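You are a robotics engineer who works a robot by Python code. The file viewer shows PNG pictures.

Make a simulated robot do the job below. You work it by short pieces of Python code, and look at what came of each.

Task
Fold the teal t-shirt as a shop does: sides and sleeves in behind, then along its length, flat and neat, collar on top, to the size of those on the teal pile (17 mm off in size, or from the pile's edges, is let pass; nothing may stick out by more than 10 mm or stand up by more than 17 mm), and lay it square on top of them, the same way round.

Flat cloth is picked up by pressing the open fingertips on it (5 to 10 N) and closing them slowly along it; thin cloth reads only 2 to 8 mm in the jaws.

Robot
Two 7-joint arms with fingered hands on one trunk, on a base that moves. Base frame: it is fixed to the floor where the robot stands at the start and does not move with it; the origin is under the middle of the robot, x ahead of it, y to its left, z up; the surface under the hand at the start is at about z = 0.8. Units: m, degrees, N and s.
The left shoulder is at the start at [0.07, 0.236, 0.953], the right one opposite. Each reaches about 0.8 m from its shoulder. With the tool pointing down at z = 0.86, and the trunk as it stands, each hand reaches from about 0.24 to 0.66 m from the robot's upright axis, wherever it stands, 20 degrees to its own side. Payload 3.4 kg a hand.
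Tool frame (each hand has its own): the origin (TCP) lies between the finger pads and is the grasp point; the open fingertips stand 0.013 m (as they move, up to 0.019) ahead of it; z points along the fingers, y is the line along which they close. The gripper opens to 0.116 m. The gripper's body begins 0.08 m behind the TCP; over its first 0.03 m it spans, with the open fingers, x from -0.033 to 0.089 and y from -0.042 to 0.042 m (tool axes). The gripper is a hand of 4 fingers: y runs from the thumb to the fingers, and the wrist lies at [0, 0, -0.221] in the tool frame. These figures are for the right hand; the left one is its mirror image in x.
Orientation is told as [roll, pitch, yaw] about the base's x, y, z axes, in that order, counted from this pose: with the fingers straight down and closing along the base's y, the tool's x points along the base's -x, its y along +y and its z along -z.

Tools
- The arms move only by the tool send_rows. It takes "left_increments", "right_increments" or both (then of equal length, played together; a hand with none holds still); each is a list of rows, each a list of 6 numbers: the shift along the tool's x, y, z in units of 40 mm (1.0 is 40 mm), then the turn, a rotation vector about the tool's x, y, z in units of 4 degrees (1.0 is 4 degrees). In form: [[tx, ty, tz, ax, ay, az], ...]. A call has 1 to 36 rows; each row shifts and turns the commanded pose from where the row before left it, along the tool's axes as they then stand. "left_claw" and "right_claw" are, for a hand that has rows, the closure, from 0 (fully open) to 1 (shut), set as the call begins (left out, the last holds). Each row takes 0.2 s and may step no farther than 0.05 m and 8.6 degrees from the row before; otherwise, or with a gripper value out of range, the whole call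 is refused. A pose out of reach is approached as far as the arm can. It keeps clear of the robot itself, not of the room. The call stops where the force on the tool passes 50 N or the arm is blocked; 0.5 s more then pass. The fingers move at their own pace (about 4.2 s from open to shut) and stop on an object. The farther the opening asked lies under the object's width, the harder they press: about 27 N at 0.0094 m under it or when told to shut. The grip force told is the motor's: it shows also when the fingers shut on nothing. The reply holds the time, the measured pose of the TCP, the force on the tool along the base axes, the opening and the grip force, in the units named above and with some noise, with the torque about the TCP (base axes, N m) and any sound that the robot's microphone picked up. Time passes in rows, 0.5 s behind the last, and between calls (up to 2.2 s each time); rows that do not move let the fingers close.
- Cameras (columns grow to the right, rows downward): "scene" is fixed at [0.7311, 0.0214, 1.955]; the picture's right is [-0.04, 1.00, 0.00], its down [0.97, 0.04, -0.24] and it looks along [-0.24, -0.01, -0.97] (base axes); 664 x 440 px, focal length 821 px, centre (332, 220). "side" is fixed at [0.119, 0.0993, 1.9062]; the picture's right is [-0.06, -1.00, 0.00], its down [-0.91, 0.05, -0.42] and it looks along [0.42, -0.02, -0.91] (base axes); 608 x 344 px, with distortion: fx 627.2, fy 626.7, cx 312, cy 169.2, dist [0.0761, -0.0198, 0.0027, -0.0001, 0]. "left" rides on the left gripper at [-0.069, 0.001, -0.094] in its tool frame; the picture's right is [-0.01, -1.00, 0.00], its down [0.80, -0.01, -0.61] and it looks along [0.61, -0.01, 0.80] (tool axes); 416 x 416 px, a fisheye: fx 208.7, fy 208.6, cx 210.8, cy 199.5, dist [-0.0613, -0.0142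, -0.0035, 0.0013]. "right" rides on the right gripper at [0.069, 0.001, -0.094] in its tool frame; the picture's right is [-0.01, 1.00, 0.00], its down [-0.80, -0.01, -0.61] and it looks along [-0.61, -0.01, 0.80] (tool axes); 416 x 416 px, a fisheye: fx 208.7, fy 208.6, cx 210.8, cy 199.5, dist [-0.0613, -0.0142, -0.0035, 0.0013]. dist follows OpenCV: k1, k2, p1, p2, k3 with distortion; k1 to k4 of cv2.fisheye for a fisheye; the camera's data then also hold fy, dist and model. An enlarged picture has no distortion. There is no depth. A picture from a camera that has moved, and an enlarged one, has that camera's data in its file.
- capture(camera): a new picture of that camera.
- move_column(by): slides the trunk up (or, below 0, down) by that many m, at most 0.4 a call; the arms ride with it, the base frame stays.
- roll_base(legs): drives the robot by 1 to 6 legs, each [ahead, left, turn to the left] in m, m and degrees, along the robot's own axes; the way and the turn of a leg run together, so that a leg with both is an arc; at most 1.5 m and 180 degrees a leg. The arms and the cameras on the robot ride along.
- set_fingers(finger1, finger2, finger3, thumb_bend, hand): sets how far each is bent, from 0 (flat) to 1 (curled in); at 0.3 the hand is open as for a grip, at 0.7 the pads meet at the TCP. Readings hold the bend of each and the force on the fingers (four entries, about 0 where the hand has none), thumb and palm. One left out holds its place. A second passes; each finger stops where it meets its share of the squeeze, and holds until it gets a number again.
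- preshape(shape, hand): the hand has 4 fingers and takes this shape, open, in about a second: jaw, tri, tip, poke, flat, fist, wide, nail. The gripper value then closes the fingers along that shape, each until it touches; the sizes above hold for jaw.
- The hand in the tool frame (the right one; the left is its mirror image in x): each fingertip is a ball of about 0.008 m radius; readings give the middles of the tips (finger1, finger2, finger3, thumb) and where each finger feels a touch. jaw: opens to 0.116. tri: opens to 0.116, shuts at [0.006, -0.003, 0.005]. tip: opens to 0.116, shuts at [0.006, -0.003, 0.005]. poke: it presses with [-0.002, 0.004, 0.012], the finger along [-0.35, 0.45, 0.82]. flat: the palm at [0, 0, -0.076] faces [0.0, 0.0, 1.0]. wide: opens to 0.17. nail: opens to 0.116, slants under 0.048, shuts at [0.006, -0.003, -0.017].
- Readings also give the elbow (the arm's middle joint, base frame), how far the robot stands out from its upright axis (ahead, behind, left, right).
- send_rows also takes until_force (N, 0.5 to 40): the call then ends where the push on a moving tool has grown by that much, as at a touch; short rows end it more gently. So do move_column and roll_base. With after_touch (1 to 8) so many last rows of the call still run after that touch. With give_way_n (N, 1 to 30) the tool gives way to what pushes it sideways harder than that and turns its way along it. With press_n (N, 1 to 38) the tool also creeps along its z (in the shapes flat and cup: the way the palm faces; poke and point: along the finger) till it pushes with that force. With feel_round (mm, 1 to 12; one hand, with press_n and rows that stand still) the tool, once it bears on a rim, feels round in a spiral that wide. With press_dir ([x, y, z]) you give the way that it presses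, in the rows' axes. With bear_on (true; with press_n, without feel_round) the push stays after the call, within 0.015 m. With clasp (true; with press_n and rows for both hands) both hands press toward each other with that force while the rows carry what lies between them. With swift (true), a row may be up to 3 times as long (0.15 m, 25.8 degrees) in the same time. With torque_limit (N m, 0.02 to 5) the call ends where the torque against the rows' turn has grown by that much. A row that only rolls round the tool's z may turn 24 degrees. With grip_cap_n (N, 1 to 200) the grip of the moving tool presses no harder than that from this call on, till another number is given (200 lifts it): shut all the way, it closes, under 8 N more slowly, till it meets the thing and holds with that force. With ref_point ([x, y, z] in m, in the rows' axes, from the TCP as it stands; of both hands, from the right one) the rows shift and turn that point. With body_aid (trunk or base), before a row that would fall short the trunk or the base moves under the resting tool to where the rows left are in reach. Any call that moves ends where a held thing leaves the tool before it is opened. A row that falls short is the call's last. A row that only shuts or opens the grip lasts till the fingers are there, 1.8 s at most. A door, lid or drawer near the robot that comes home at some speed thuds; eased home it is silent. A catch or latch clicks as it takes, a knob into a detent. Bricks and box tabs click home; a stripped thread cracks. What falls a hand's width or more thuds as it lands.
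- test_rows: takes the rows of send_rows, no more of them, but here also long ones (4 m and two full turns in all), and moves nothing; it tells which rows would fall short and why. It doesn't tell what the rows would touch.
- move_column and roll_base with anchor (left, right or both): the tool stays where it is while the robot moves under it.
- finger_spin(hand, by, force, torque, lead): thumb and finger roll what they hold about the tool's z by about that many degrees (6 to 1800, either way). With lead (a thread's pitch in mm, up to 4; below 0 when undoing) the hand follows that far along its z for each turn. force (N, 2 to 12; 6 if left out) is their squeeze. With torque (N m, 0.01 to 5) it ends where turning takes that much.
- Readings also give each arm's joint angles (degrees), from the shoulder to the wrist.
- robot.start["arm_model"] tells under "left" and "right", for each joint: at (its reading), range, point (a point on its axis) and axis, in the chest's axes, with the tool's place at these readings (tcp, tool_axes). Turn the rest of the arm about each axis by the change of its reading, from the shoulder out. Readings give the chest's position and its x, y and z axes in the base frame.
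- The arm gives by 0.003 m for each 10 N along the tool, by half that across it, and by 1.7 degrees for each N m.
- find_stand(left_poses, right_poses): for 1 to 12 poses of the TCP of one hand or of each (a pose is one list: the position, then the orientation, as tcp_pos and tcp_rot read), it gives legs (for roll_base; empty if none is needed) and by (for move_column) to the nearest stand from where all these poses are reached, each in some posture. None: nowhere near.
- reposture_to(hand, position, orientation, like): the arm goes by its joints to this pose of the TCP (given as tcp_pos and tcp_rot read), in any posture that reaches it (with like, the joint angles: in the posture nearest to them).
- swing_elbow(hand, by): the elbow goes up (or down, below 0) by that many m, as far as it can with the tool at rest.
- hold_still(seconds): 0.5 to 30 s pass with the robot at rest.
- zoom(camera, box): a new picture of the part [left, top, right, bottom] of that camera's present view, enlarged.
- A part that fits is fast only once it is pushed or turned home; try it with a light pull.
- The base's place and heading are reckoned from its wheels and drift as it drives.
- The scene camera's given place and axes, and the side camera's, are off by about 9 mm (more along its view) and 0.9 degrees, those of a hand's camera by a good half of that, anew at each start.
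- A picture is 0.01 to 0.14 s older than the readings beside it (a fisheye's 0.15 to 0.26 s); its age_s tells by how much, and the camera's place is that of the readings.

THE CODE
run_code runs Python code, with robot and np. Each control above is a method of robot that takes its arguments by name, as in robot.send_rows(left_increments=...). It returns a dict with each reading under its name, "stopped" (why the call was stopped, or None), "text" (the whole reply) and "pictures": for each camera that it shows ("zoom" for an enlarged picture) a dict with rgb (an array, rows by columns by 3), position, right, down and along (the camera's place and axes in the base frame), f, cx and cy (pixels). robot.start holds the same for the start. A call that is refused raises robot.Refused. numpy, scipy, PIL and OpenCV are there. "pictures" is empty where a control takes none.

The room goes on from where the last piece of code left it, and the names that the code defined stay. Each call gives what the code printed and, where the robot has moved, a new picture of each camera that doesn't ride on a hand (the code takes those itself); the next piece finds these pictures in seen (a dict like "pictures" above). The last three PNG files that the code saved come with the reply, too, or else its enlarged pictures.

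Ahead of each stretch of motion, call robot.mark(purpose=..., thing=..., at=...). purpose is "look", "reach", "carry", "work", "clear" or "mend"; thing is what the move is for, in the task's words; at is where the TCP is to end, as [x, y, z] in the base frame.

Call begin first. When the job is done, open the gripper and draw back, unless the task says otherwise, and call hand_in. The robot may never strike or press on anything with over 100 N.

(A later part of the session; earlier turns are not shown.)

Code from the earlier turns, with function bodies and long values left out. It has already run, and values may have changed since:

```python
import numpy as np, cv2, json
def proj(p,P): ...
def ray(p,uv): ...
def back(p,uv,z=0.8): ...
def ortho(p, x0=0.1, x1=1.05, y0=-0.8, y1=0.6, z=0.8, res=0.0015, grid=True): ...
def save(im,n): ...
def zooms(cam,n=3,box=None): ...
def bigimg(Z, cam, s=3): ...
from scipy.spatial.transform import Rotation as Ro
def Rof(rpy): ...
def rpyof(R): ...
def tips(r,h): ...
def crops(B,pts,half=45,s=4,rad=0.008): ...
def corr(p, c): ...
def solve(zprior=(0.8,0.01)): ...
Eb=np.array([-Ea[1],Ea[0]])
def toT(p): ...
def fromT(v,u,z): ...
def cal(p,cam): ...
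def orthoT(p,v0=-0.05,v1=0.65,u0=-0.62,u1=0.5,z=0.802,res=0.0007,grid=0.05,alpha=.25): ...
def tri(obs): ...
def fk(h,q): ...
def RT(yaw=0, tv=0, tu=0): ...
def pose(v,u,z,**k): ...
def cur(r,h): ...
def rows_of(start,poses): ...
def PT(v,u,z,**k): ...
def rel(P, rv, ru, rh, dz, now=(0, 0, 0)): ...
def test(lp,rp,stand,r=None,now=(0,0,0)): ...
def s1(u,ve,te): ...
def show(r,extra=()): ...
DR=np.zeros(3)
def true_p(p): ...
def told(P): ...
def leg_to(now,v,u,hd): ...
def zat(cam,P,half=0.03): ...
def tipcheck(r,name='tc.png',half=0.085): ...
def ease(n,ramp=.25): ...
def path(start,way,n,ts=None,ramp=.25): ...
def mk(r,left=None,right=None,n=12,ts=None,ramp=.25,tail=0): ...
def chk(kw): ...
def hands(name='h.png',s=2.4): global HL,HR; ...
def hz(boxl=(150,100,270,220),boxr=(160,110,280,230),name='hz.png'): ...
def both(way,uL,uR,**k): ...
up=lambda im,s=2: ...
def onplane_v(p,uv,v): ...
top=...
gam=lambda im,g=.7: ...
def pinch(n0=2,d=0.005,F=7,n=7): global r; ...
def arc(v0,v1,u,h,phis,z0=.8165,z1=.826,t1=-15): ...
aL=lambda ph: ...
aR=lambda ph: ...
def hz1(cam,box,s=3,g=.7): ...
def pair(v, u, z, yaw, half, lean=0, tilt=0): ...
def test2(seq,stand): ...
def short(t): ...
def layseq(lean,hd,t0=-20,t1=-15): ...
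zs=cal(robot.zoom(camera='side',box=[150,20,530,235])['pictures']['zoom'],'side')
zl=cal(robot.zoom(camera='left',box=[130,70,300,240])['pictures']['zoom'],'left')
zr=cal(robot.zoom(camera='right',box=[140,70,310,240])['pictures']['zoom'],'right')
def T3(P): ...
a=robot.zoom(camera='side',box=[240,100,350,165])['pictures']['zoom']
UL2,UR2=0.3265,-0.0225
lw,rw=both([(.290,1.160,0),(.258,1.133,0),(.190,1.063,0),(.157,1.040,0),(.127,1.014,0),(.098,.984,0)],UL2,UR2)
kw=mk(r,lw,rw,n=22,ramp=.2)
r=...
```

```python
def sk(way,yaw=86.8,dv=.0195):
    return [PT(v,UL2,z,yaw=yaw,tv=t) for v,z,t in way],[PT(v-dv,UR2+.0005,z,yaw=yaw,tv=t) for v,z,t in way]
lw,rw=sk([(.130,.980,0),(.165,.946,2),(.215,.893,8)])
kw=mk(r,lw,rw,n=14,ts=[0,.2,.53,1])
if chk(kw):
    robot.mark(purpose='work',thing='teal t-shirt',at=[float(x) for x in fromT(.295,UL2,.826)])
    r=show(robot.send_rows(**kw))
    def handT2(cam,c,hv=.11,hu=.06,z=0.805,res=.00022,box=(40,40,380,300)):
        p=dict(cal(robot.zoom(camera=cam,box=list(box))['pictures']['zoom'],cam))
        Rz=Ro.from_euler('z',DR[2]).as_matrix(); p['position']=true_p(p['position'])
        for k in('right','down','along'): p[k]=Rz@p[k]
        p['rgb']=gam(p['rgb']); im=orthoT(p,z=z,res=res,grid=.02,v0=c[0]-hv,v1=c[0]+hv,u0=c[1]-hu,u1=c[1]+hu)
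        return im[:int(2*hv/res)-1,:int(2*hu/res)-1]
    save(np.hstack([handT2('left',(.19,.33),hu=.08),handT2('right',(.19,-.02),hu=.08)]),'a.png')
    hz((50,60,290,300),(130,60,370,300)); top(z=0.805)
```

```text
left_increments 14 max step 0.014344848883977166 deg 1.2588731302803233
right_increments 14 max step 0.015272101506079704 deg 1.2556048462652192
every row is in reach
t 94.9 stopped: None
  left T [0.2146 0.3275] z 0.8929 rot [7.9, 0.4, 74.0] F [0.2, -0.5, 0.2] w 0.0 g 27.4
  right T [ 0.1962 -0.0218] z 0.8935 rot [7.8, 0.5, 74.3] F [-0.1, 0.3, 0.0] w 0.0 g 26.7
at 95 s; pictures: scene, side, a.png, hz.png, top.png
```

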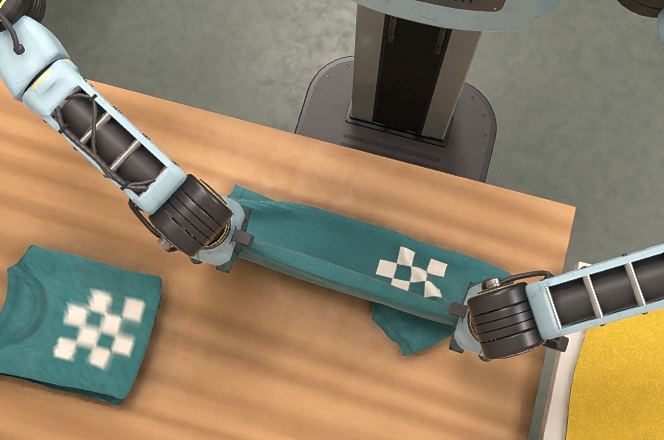

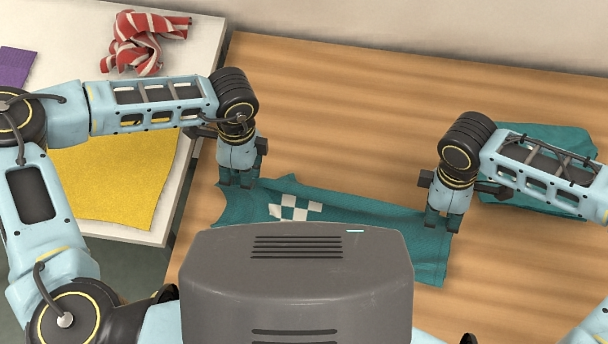

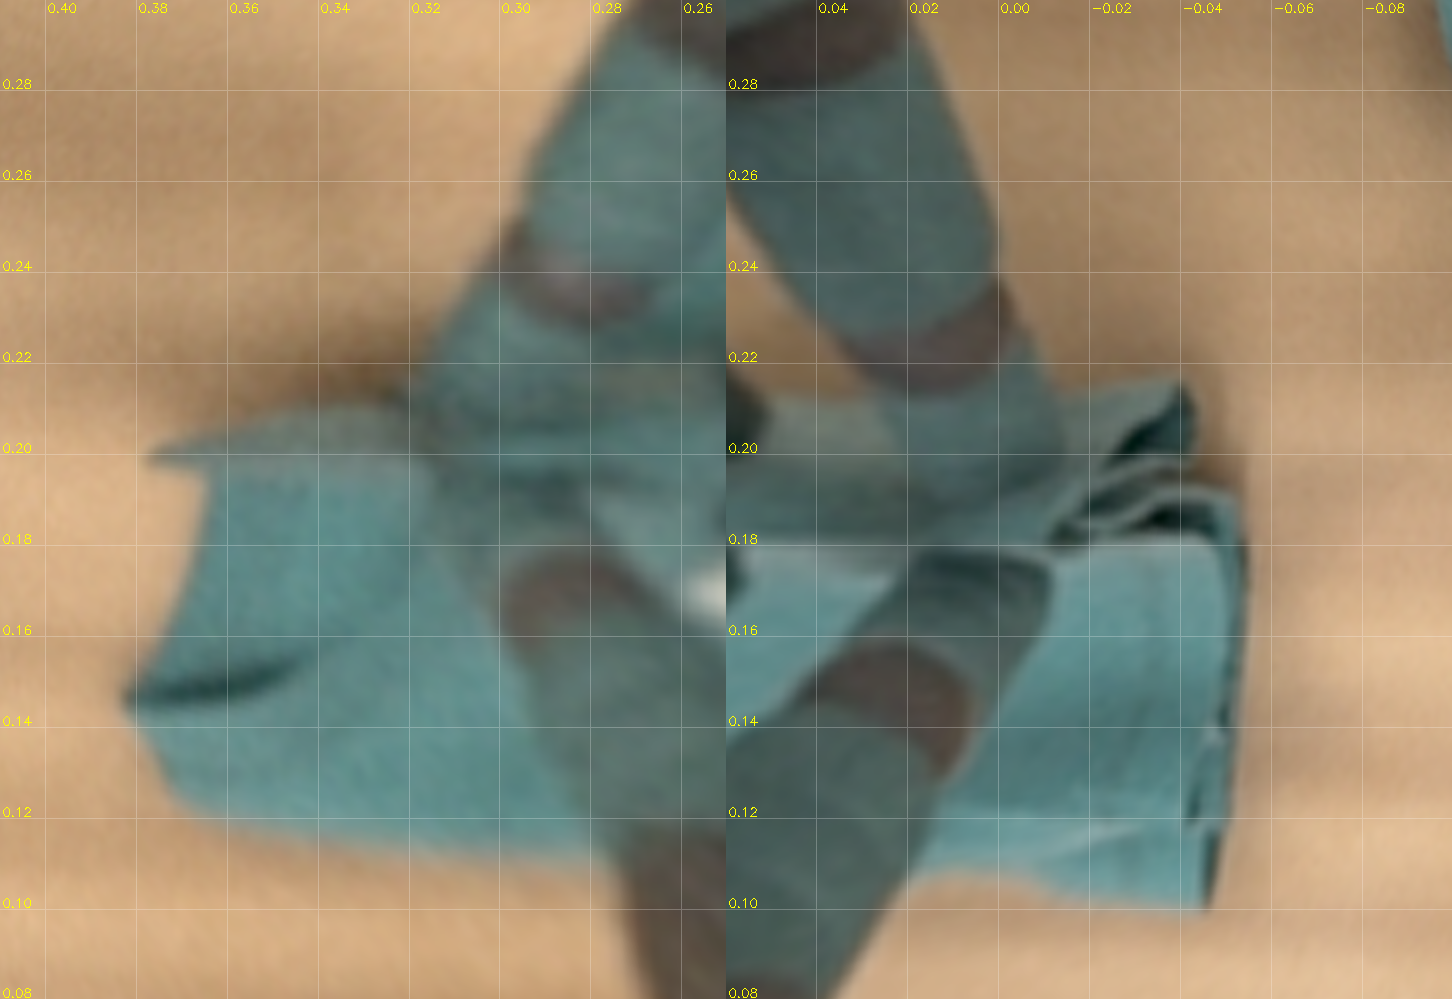

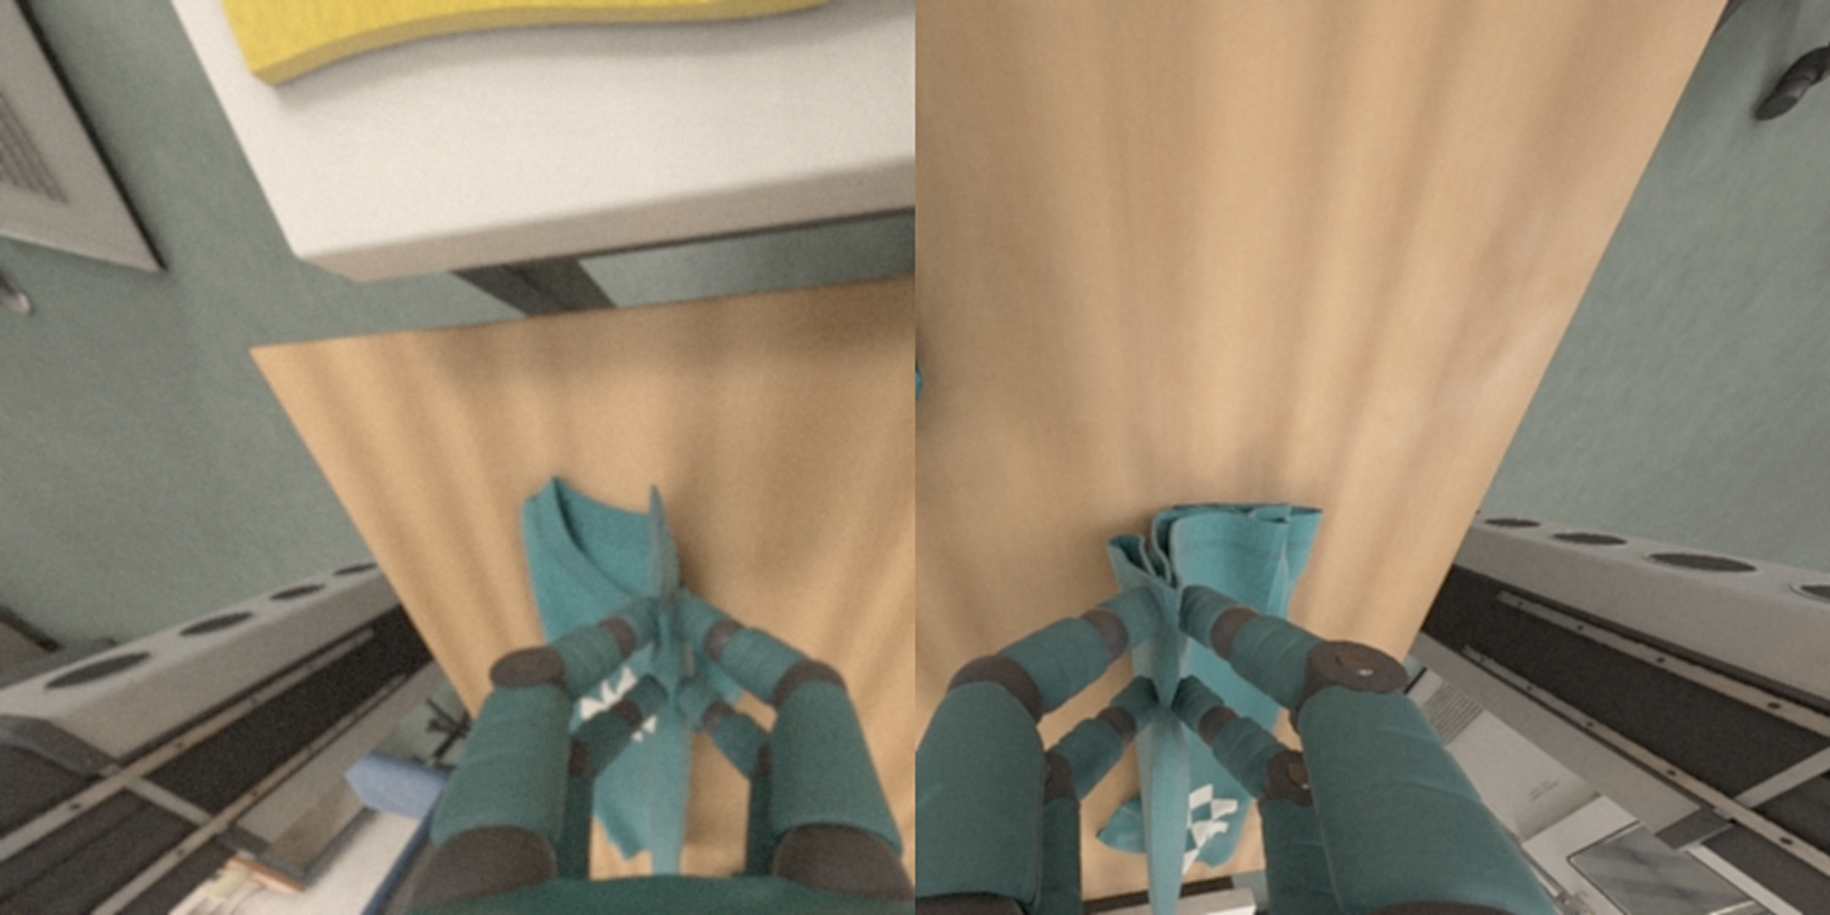

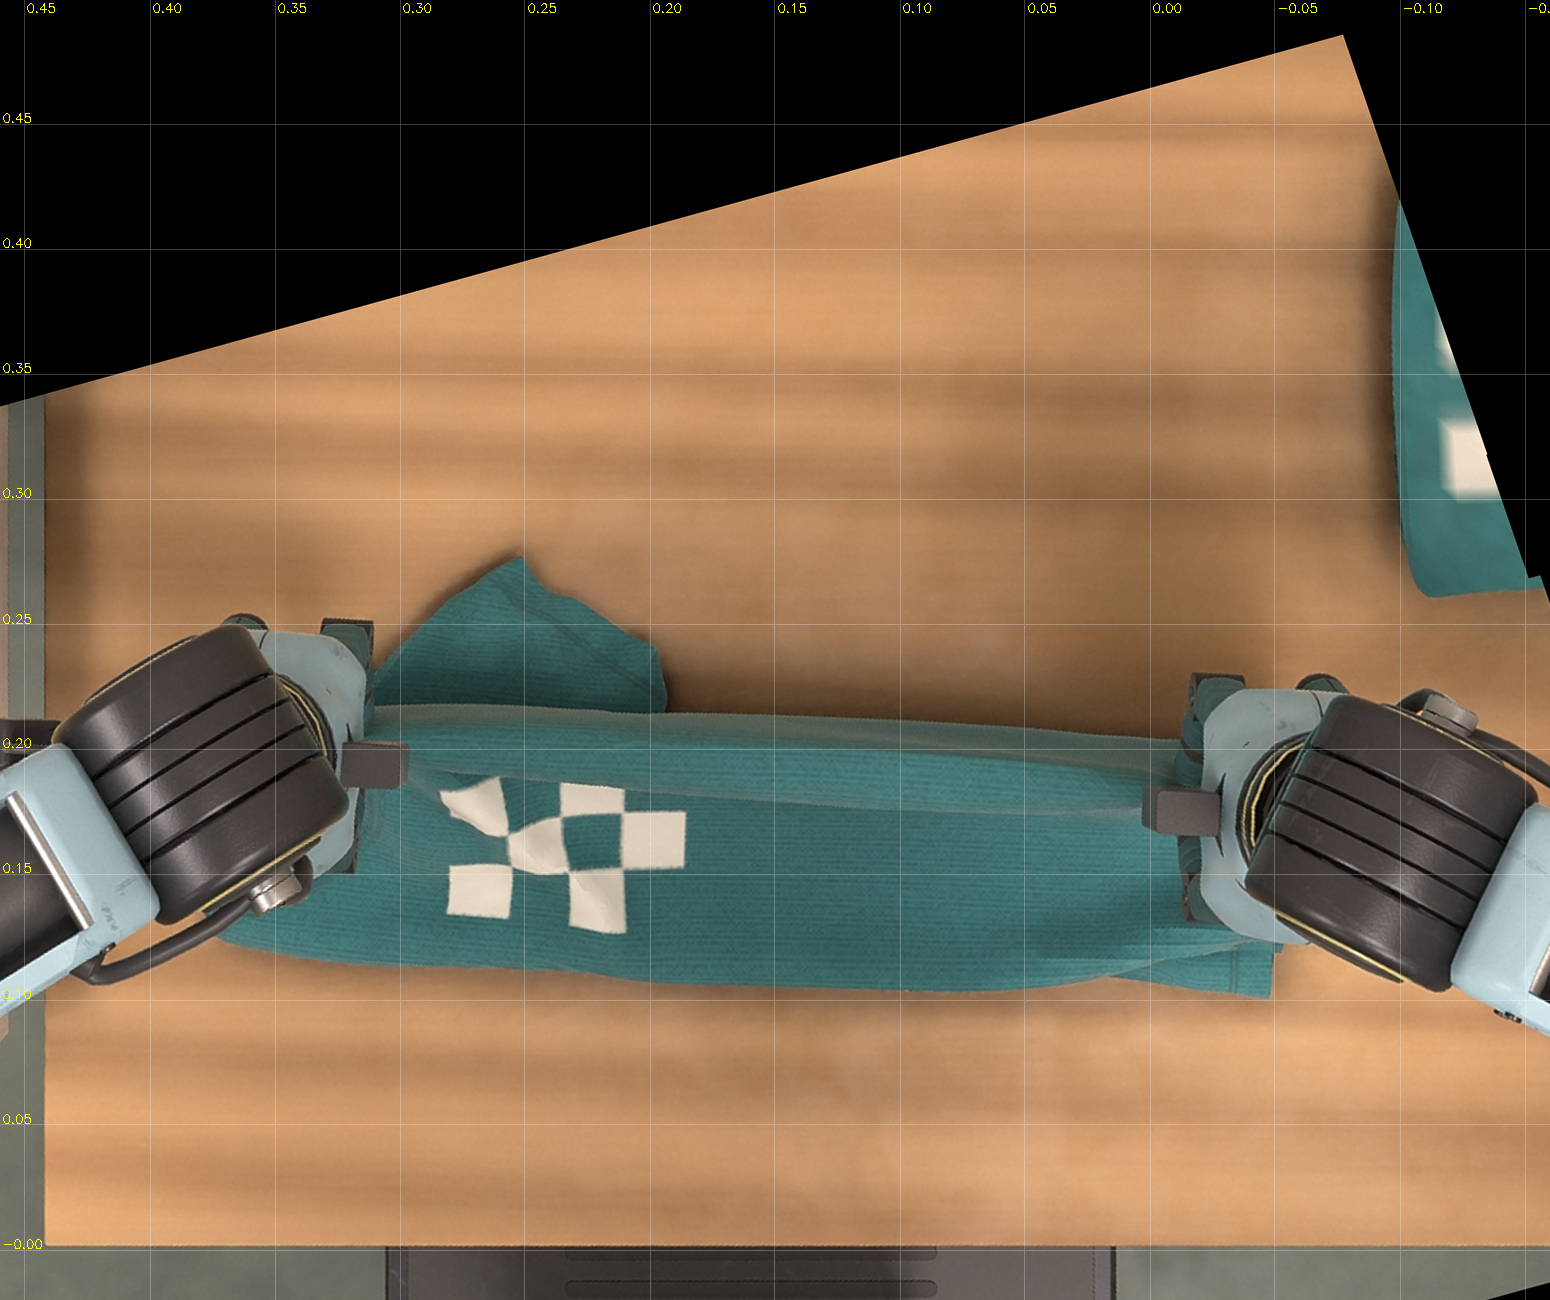

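```python
lw,rw=sk([(.252,.891,11)])
kw=mk(r,lw,rw,n=7)
if chk(kw):
    r=show(robot.send_rows(**kw))
    def hzz(bl=(100,80,260,240),br=(170,80,330,240)): hz(bl,br)
    hzz(); top(z=0.807)
```

```text
left_increments 7 max step 0.006678246235407949 deg 0.5512788916811547
right_increments 7 max step 0.0064894696702095765 deg 0.570657587085599
every row is in reach
t 96.6 stopped: None
  left T [0.2517 0.3267] z 0.8911 rot [10.9, 0.4, 74.0] F [0.1, -0.8, -0.2] w 0.0 g 27.3
  right T [ 0.2321 -0.022 ] z 0.8906 rot [10.8, 0.4, 73.9] F [-0.9, -0.4, -0.2] w 0.0 g 27.4
at 97 s; pictures: scene, side, hz.png, top.png
```

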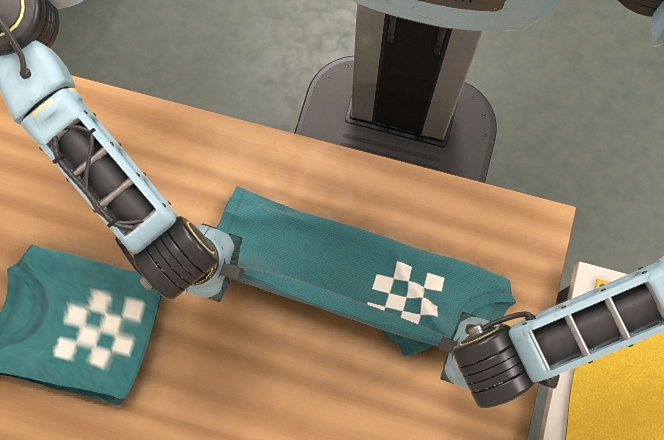

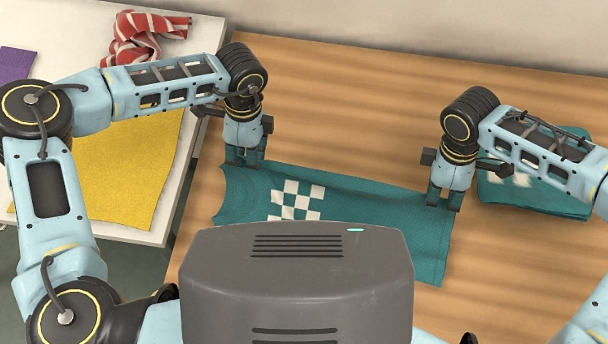

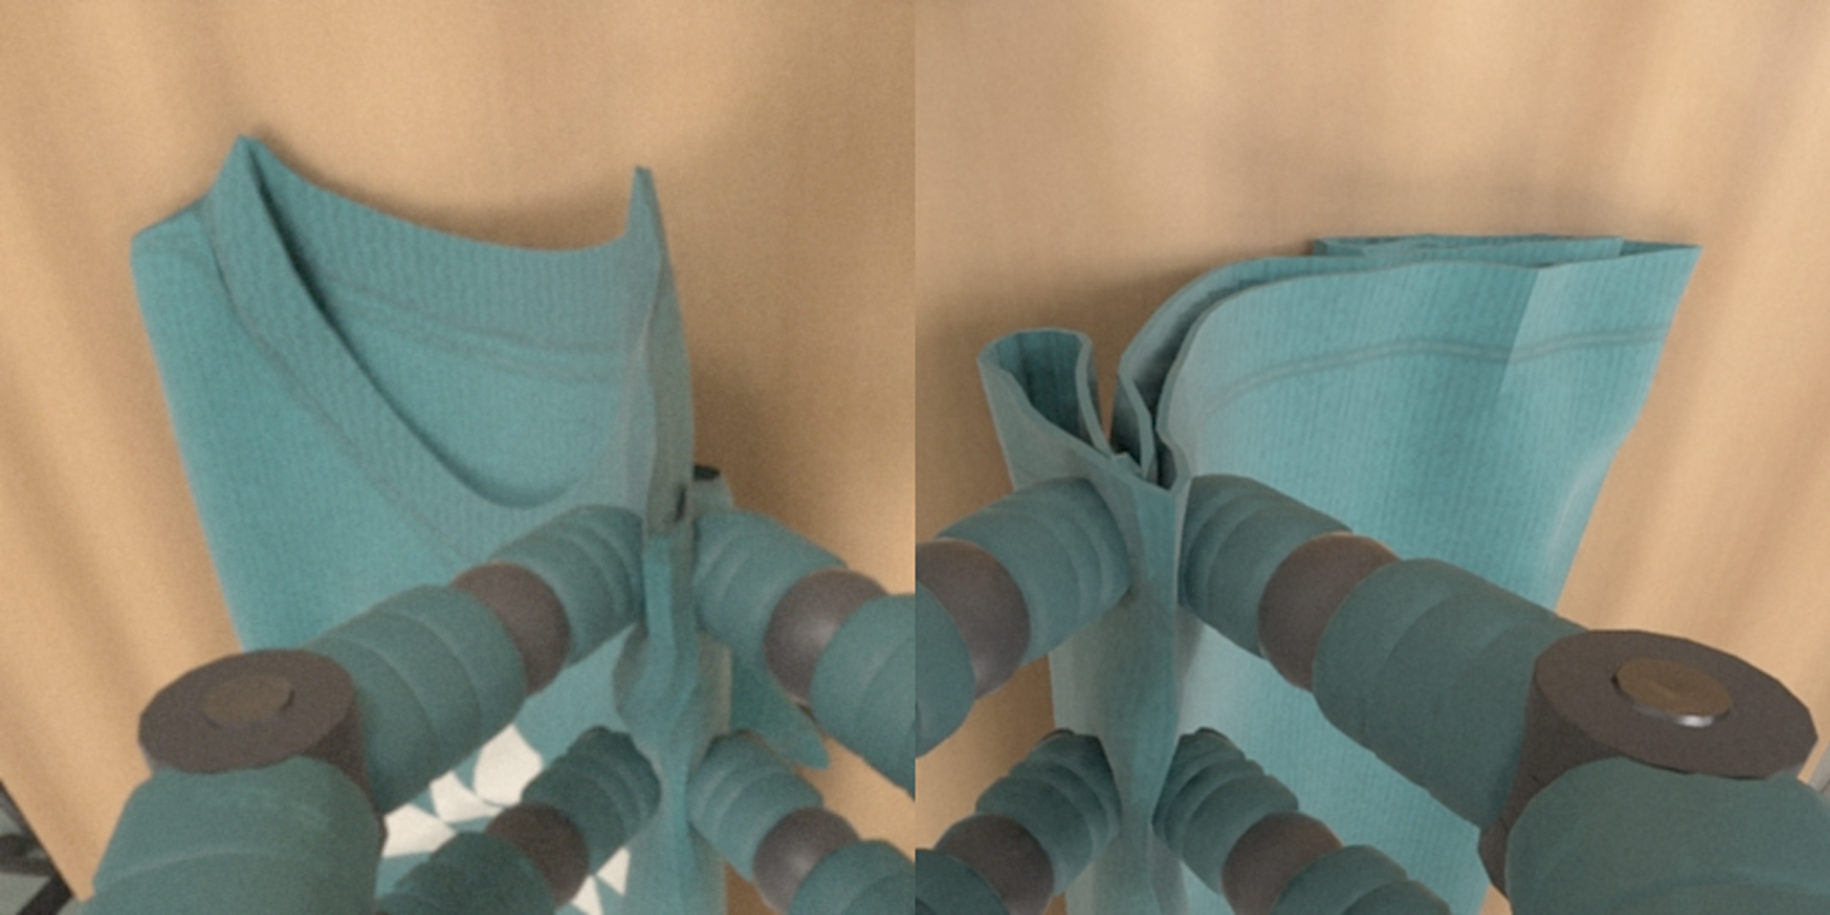

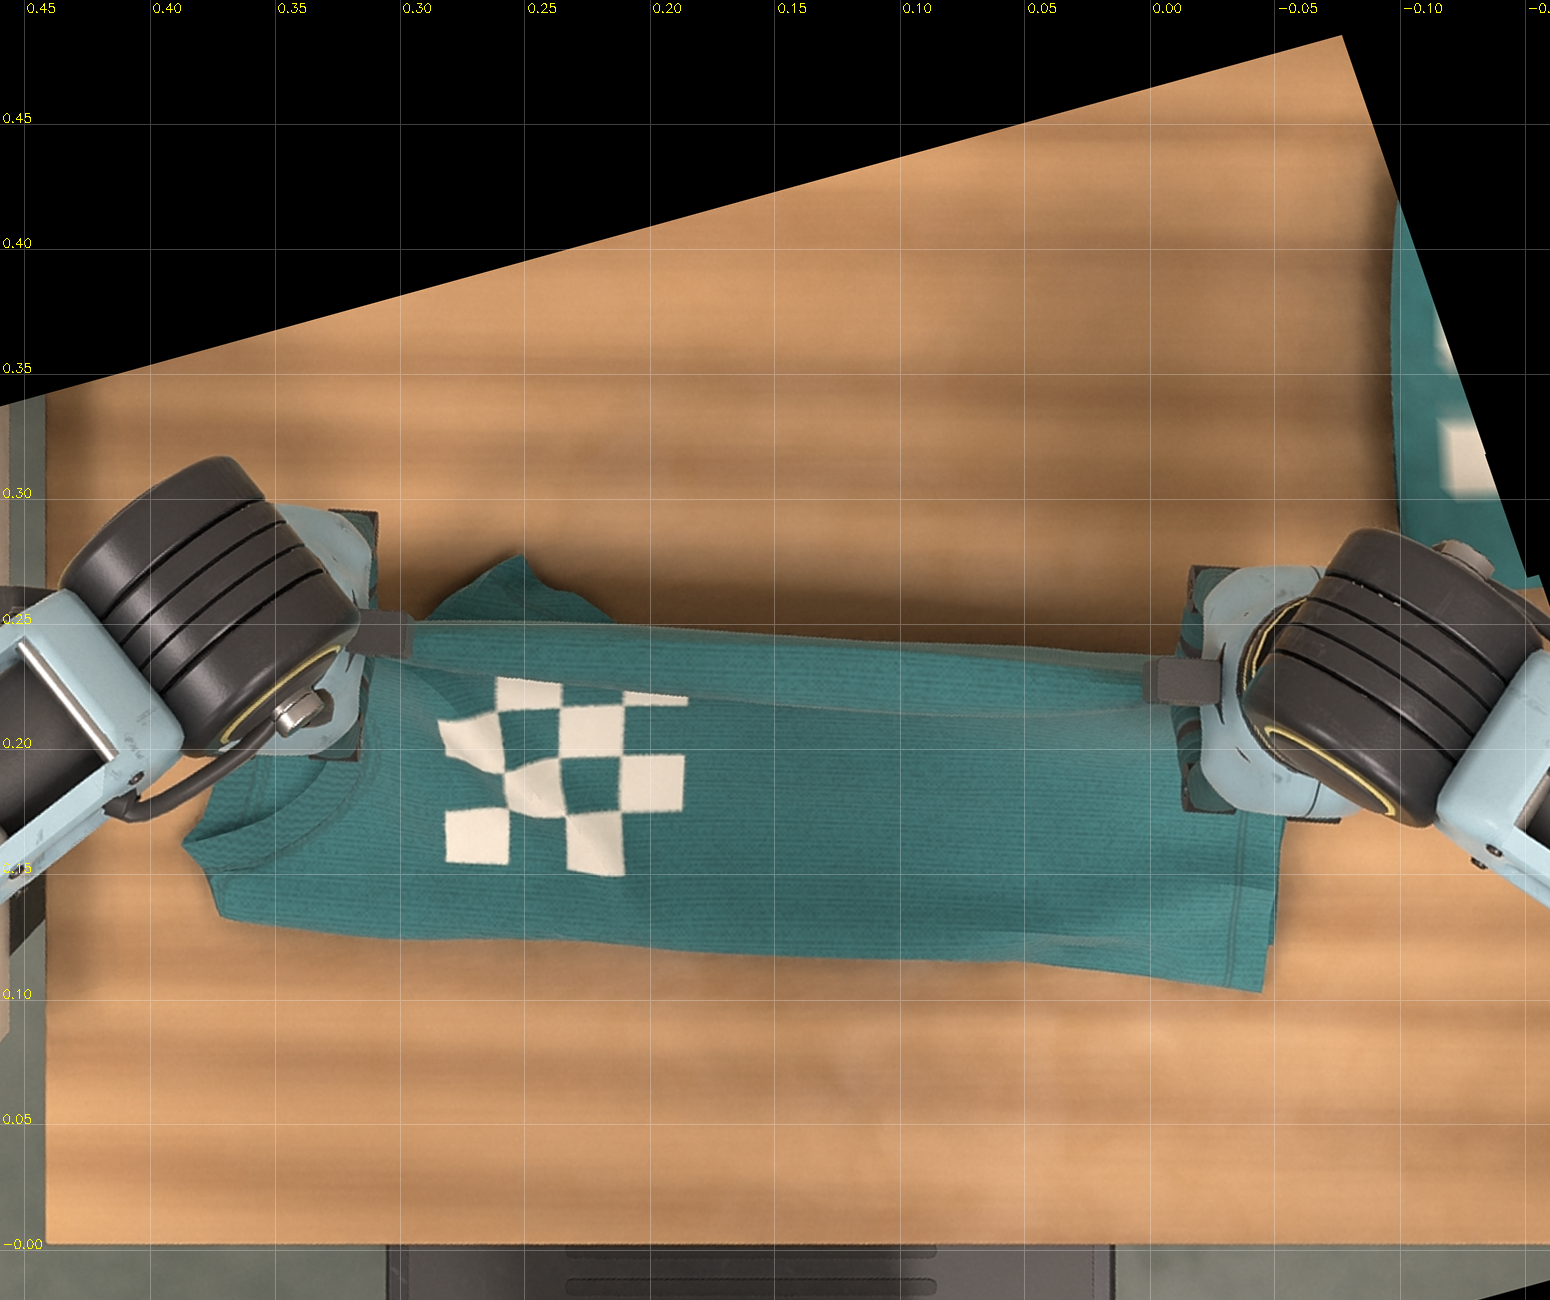

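```python
lw,rw=sk([(.268,.886,13),(.287,.856,17)],dv=.021)
kw=mk(r,lw,rw,n=8)
if chk(kw):
    r=show(robot.send_rows(**kw))
    hzz((70,90,250,270),(180,90,360,270)); top(z=0.808)
    save(up(gam(robot.zoom(camera='side',box=[190,130,480,295])['pictures']['zoom']['rgb'],.85),2.5),'a.png')
```

```text
left_increments 8 max step 0.008919766547234908 deg 1.0012708656677916
right_increments 8 max step 0.008728769052631568 deg 1.0673278175302163
every row is in reach
t 98.8 stopped: None
  left T [0.2877 0.3266] z 0.8557 rot [17.3, 1.2, 74.1] F [0.7, -0.6, -0.3] w 0.0 g 26.7
  right T [ 0.2664 -0.0217] z 0.8557 rot [17.1, 1.1, 74.1] F [-1.1, 0.2, 0.1] w 0.0 g 26.7
at 99 s; pictures: scene, side, hz.png, top.png, a.png
```

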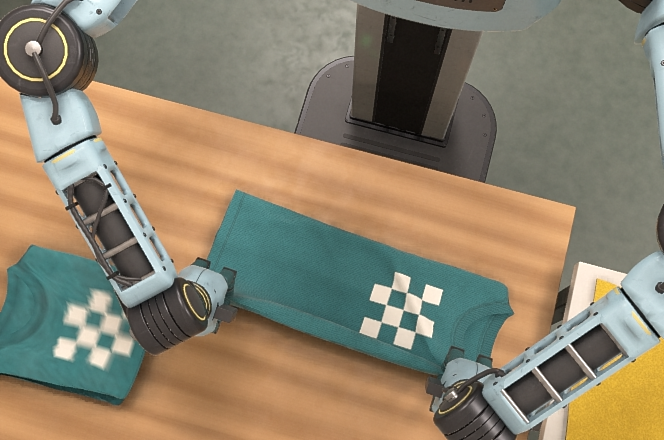

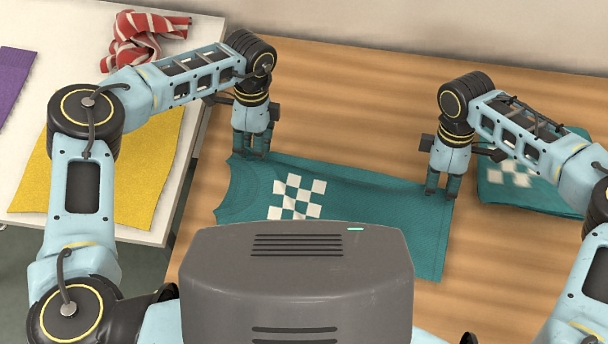

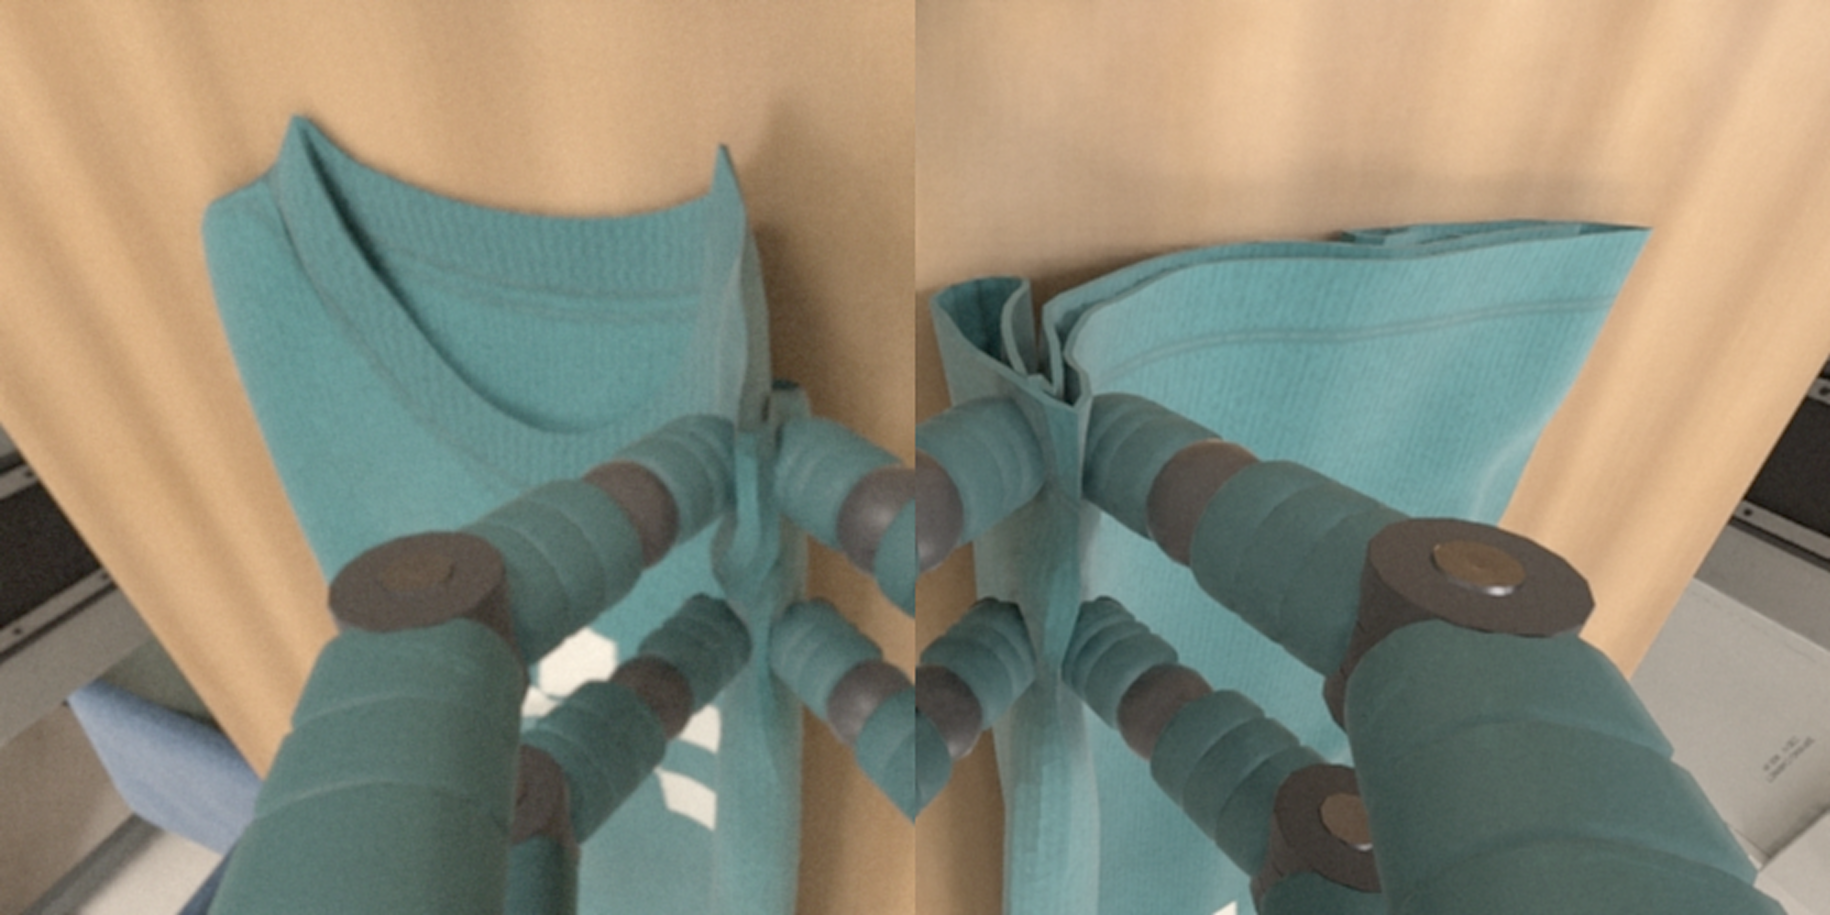

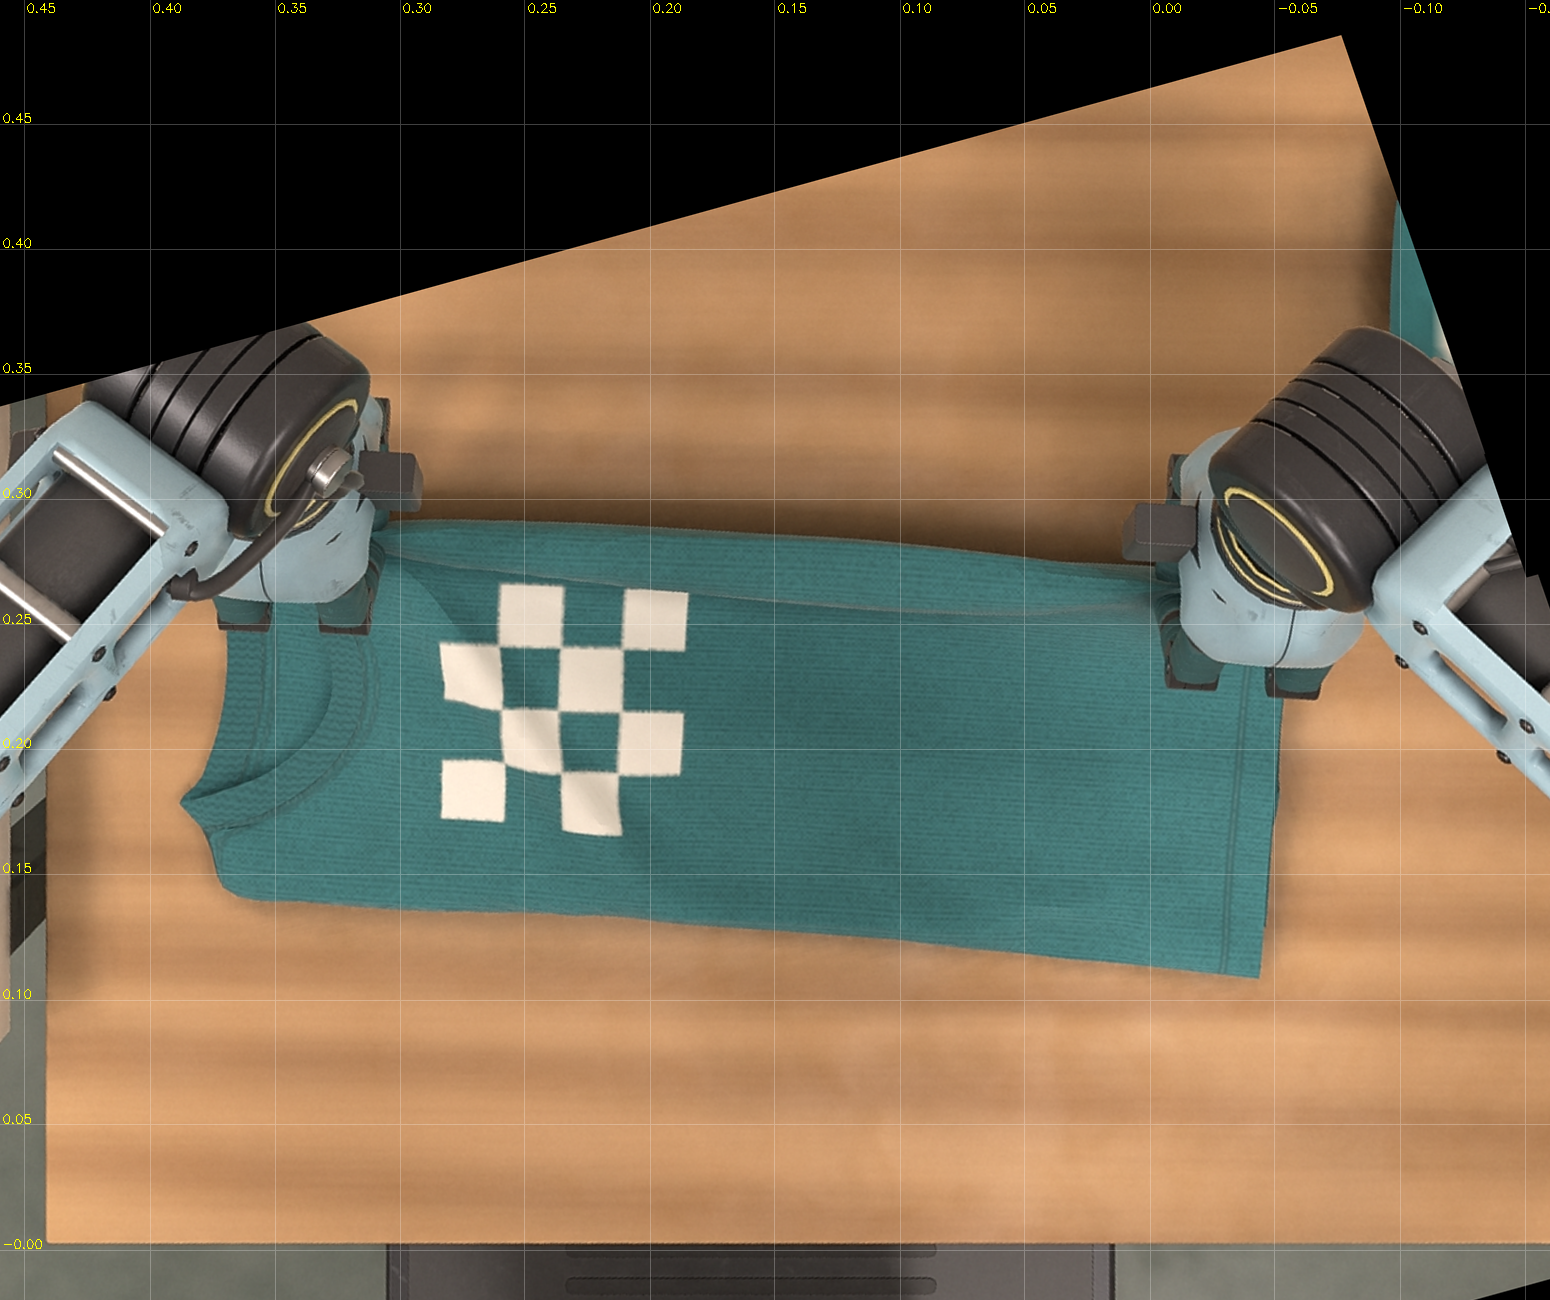

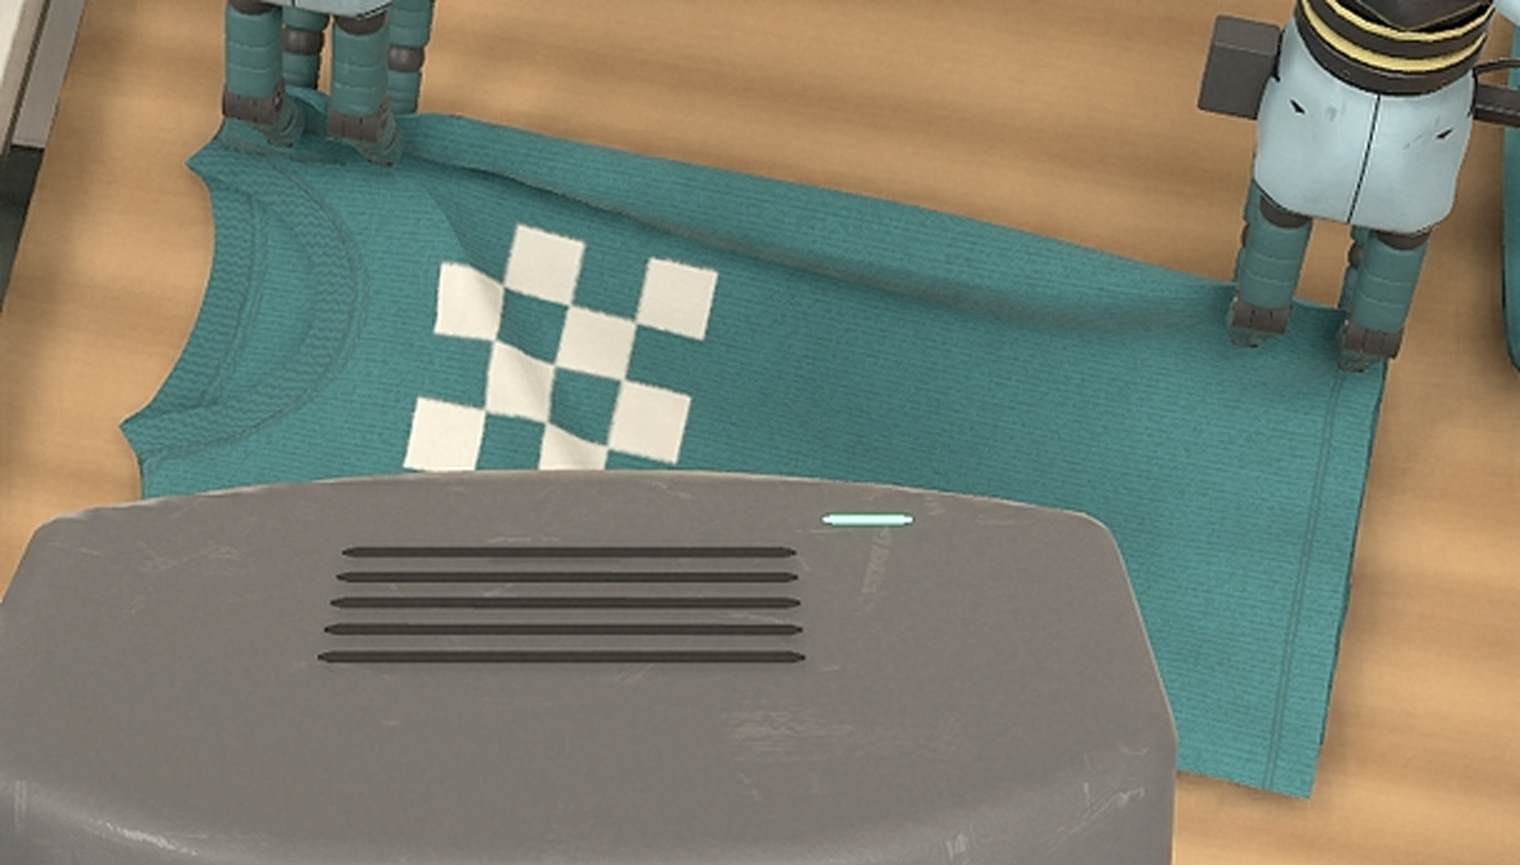

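```python
def onplane_u(p,uv,u):
    d=ray(p,uv); n=np.array([*Eb,0]); t=((fromT(0,u,0)-p['position'])@n)/(d@n); P=p['position']+d*t[:,None]; return np.c_[toT(P),P[:,2]]
zr=cal(robot.zoom(camera='right',box=[150,95,270,215])['pictures']['zoom'],'right')
zr2=cal(robot.zoom(camera='right',box=[160,200,280,345])['pictures']['zoom'],'right')
zl2=cal(robot.zoom(camera='left',box=[160,195,280,320])['pictures']['zoom'],'left')
def marks(p,pts,s=2.3):
    im=up(gam(p['rgb'],.65),s)
    for (v,u,z) in pts:
        q=proj(p,fromT(v,u,z))*s; cv2.circle(im,(int(q[0]),int(q[1])),3,(255,0,0),-1); cv2.putText(im,'%.2f'%v,(int(q[0])-14,int(q[1])-6),0,.4,(255,255,0),1)
    return im
save(marks(zr,[(v,-.05,.801) for v in np.arange(.2,.32,.01)],3),'a.png')
save(np.hstack([marks(zl2,[(v,.15,.801) for v in np.arange(.26,.34,.02)]),marks(zr2,[(v,.12,.801) for v in np.arange(.26,.34,.02)])]),'b.png')
```

```text
at 99 s; pictures: a.png, b.png
```

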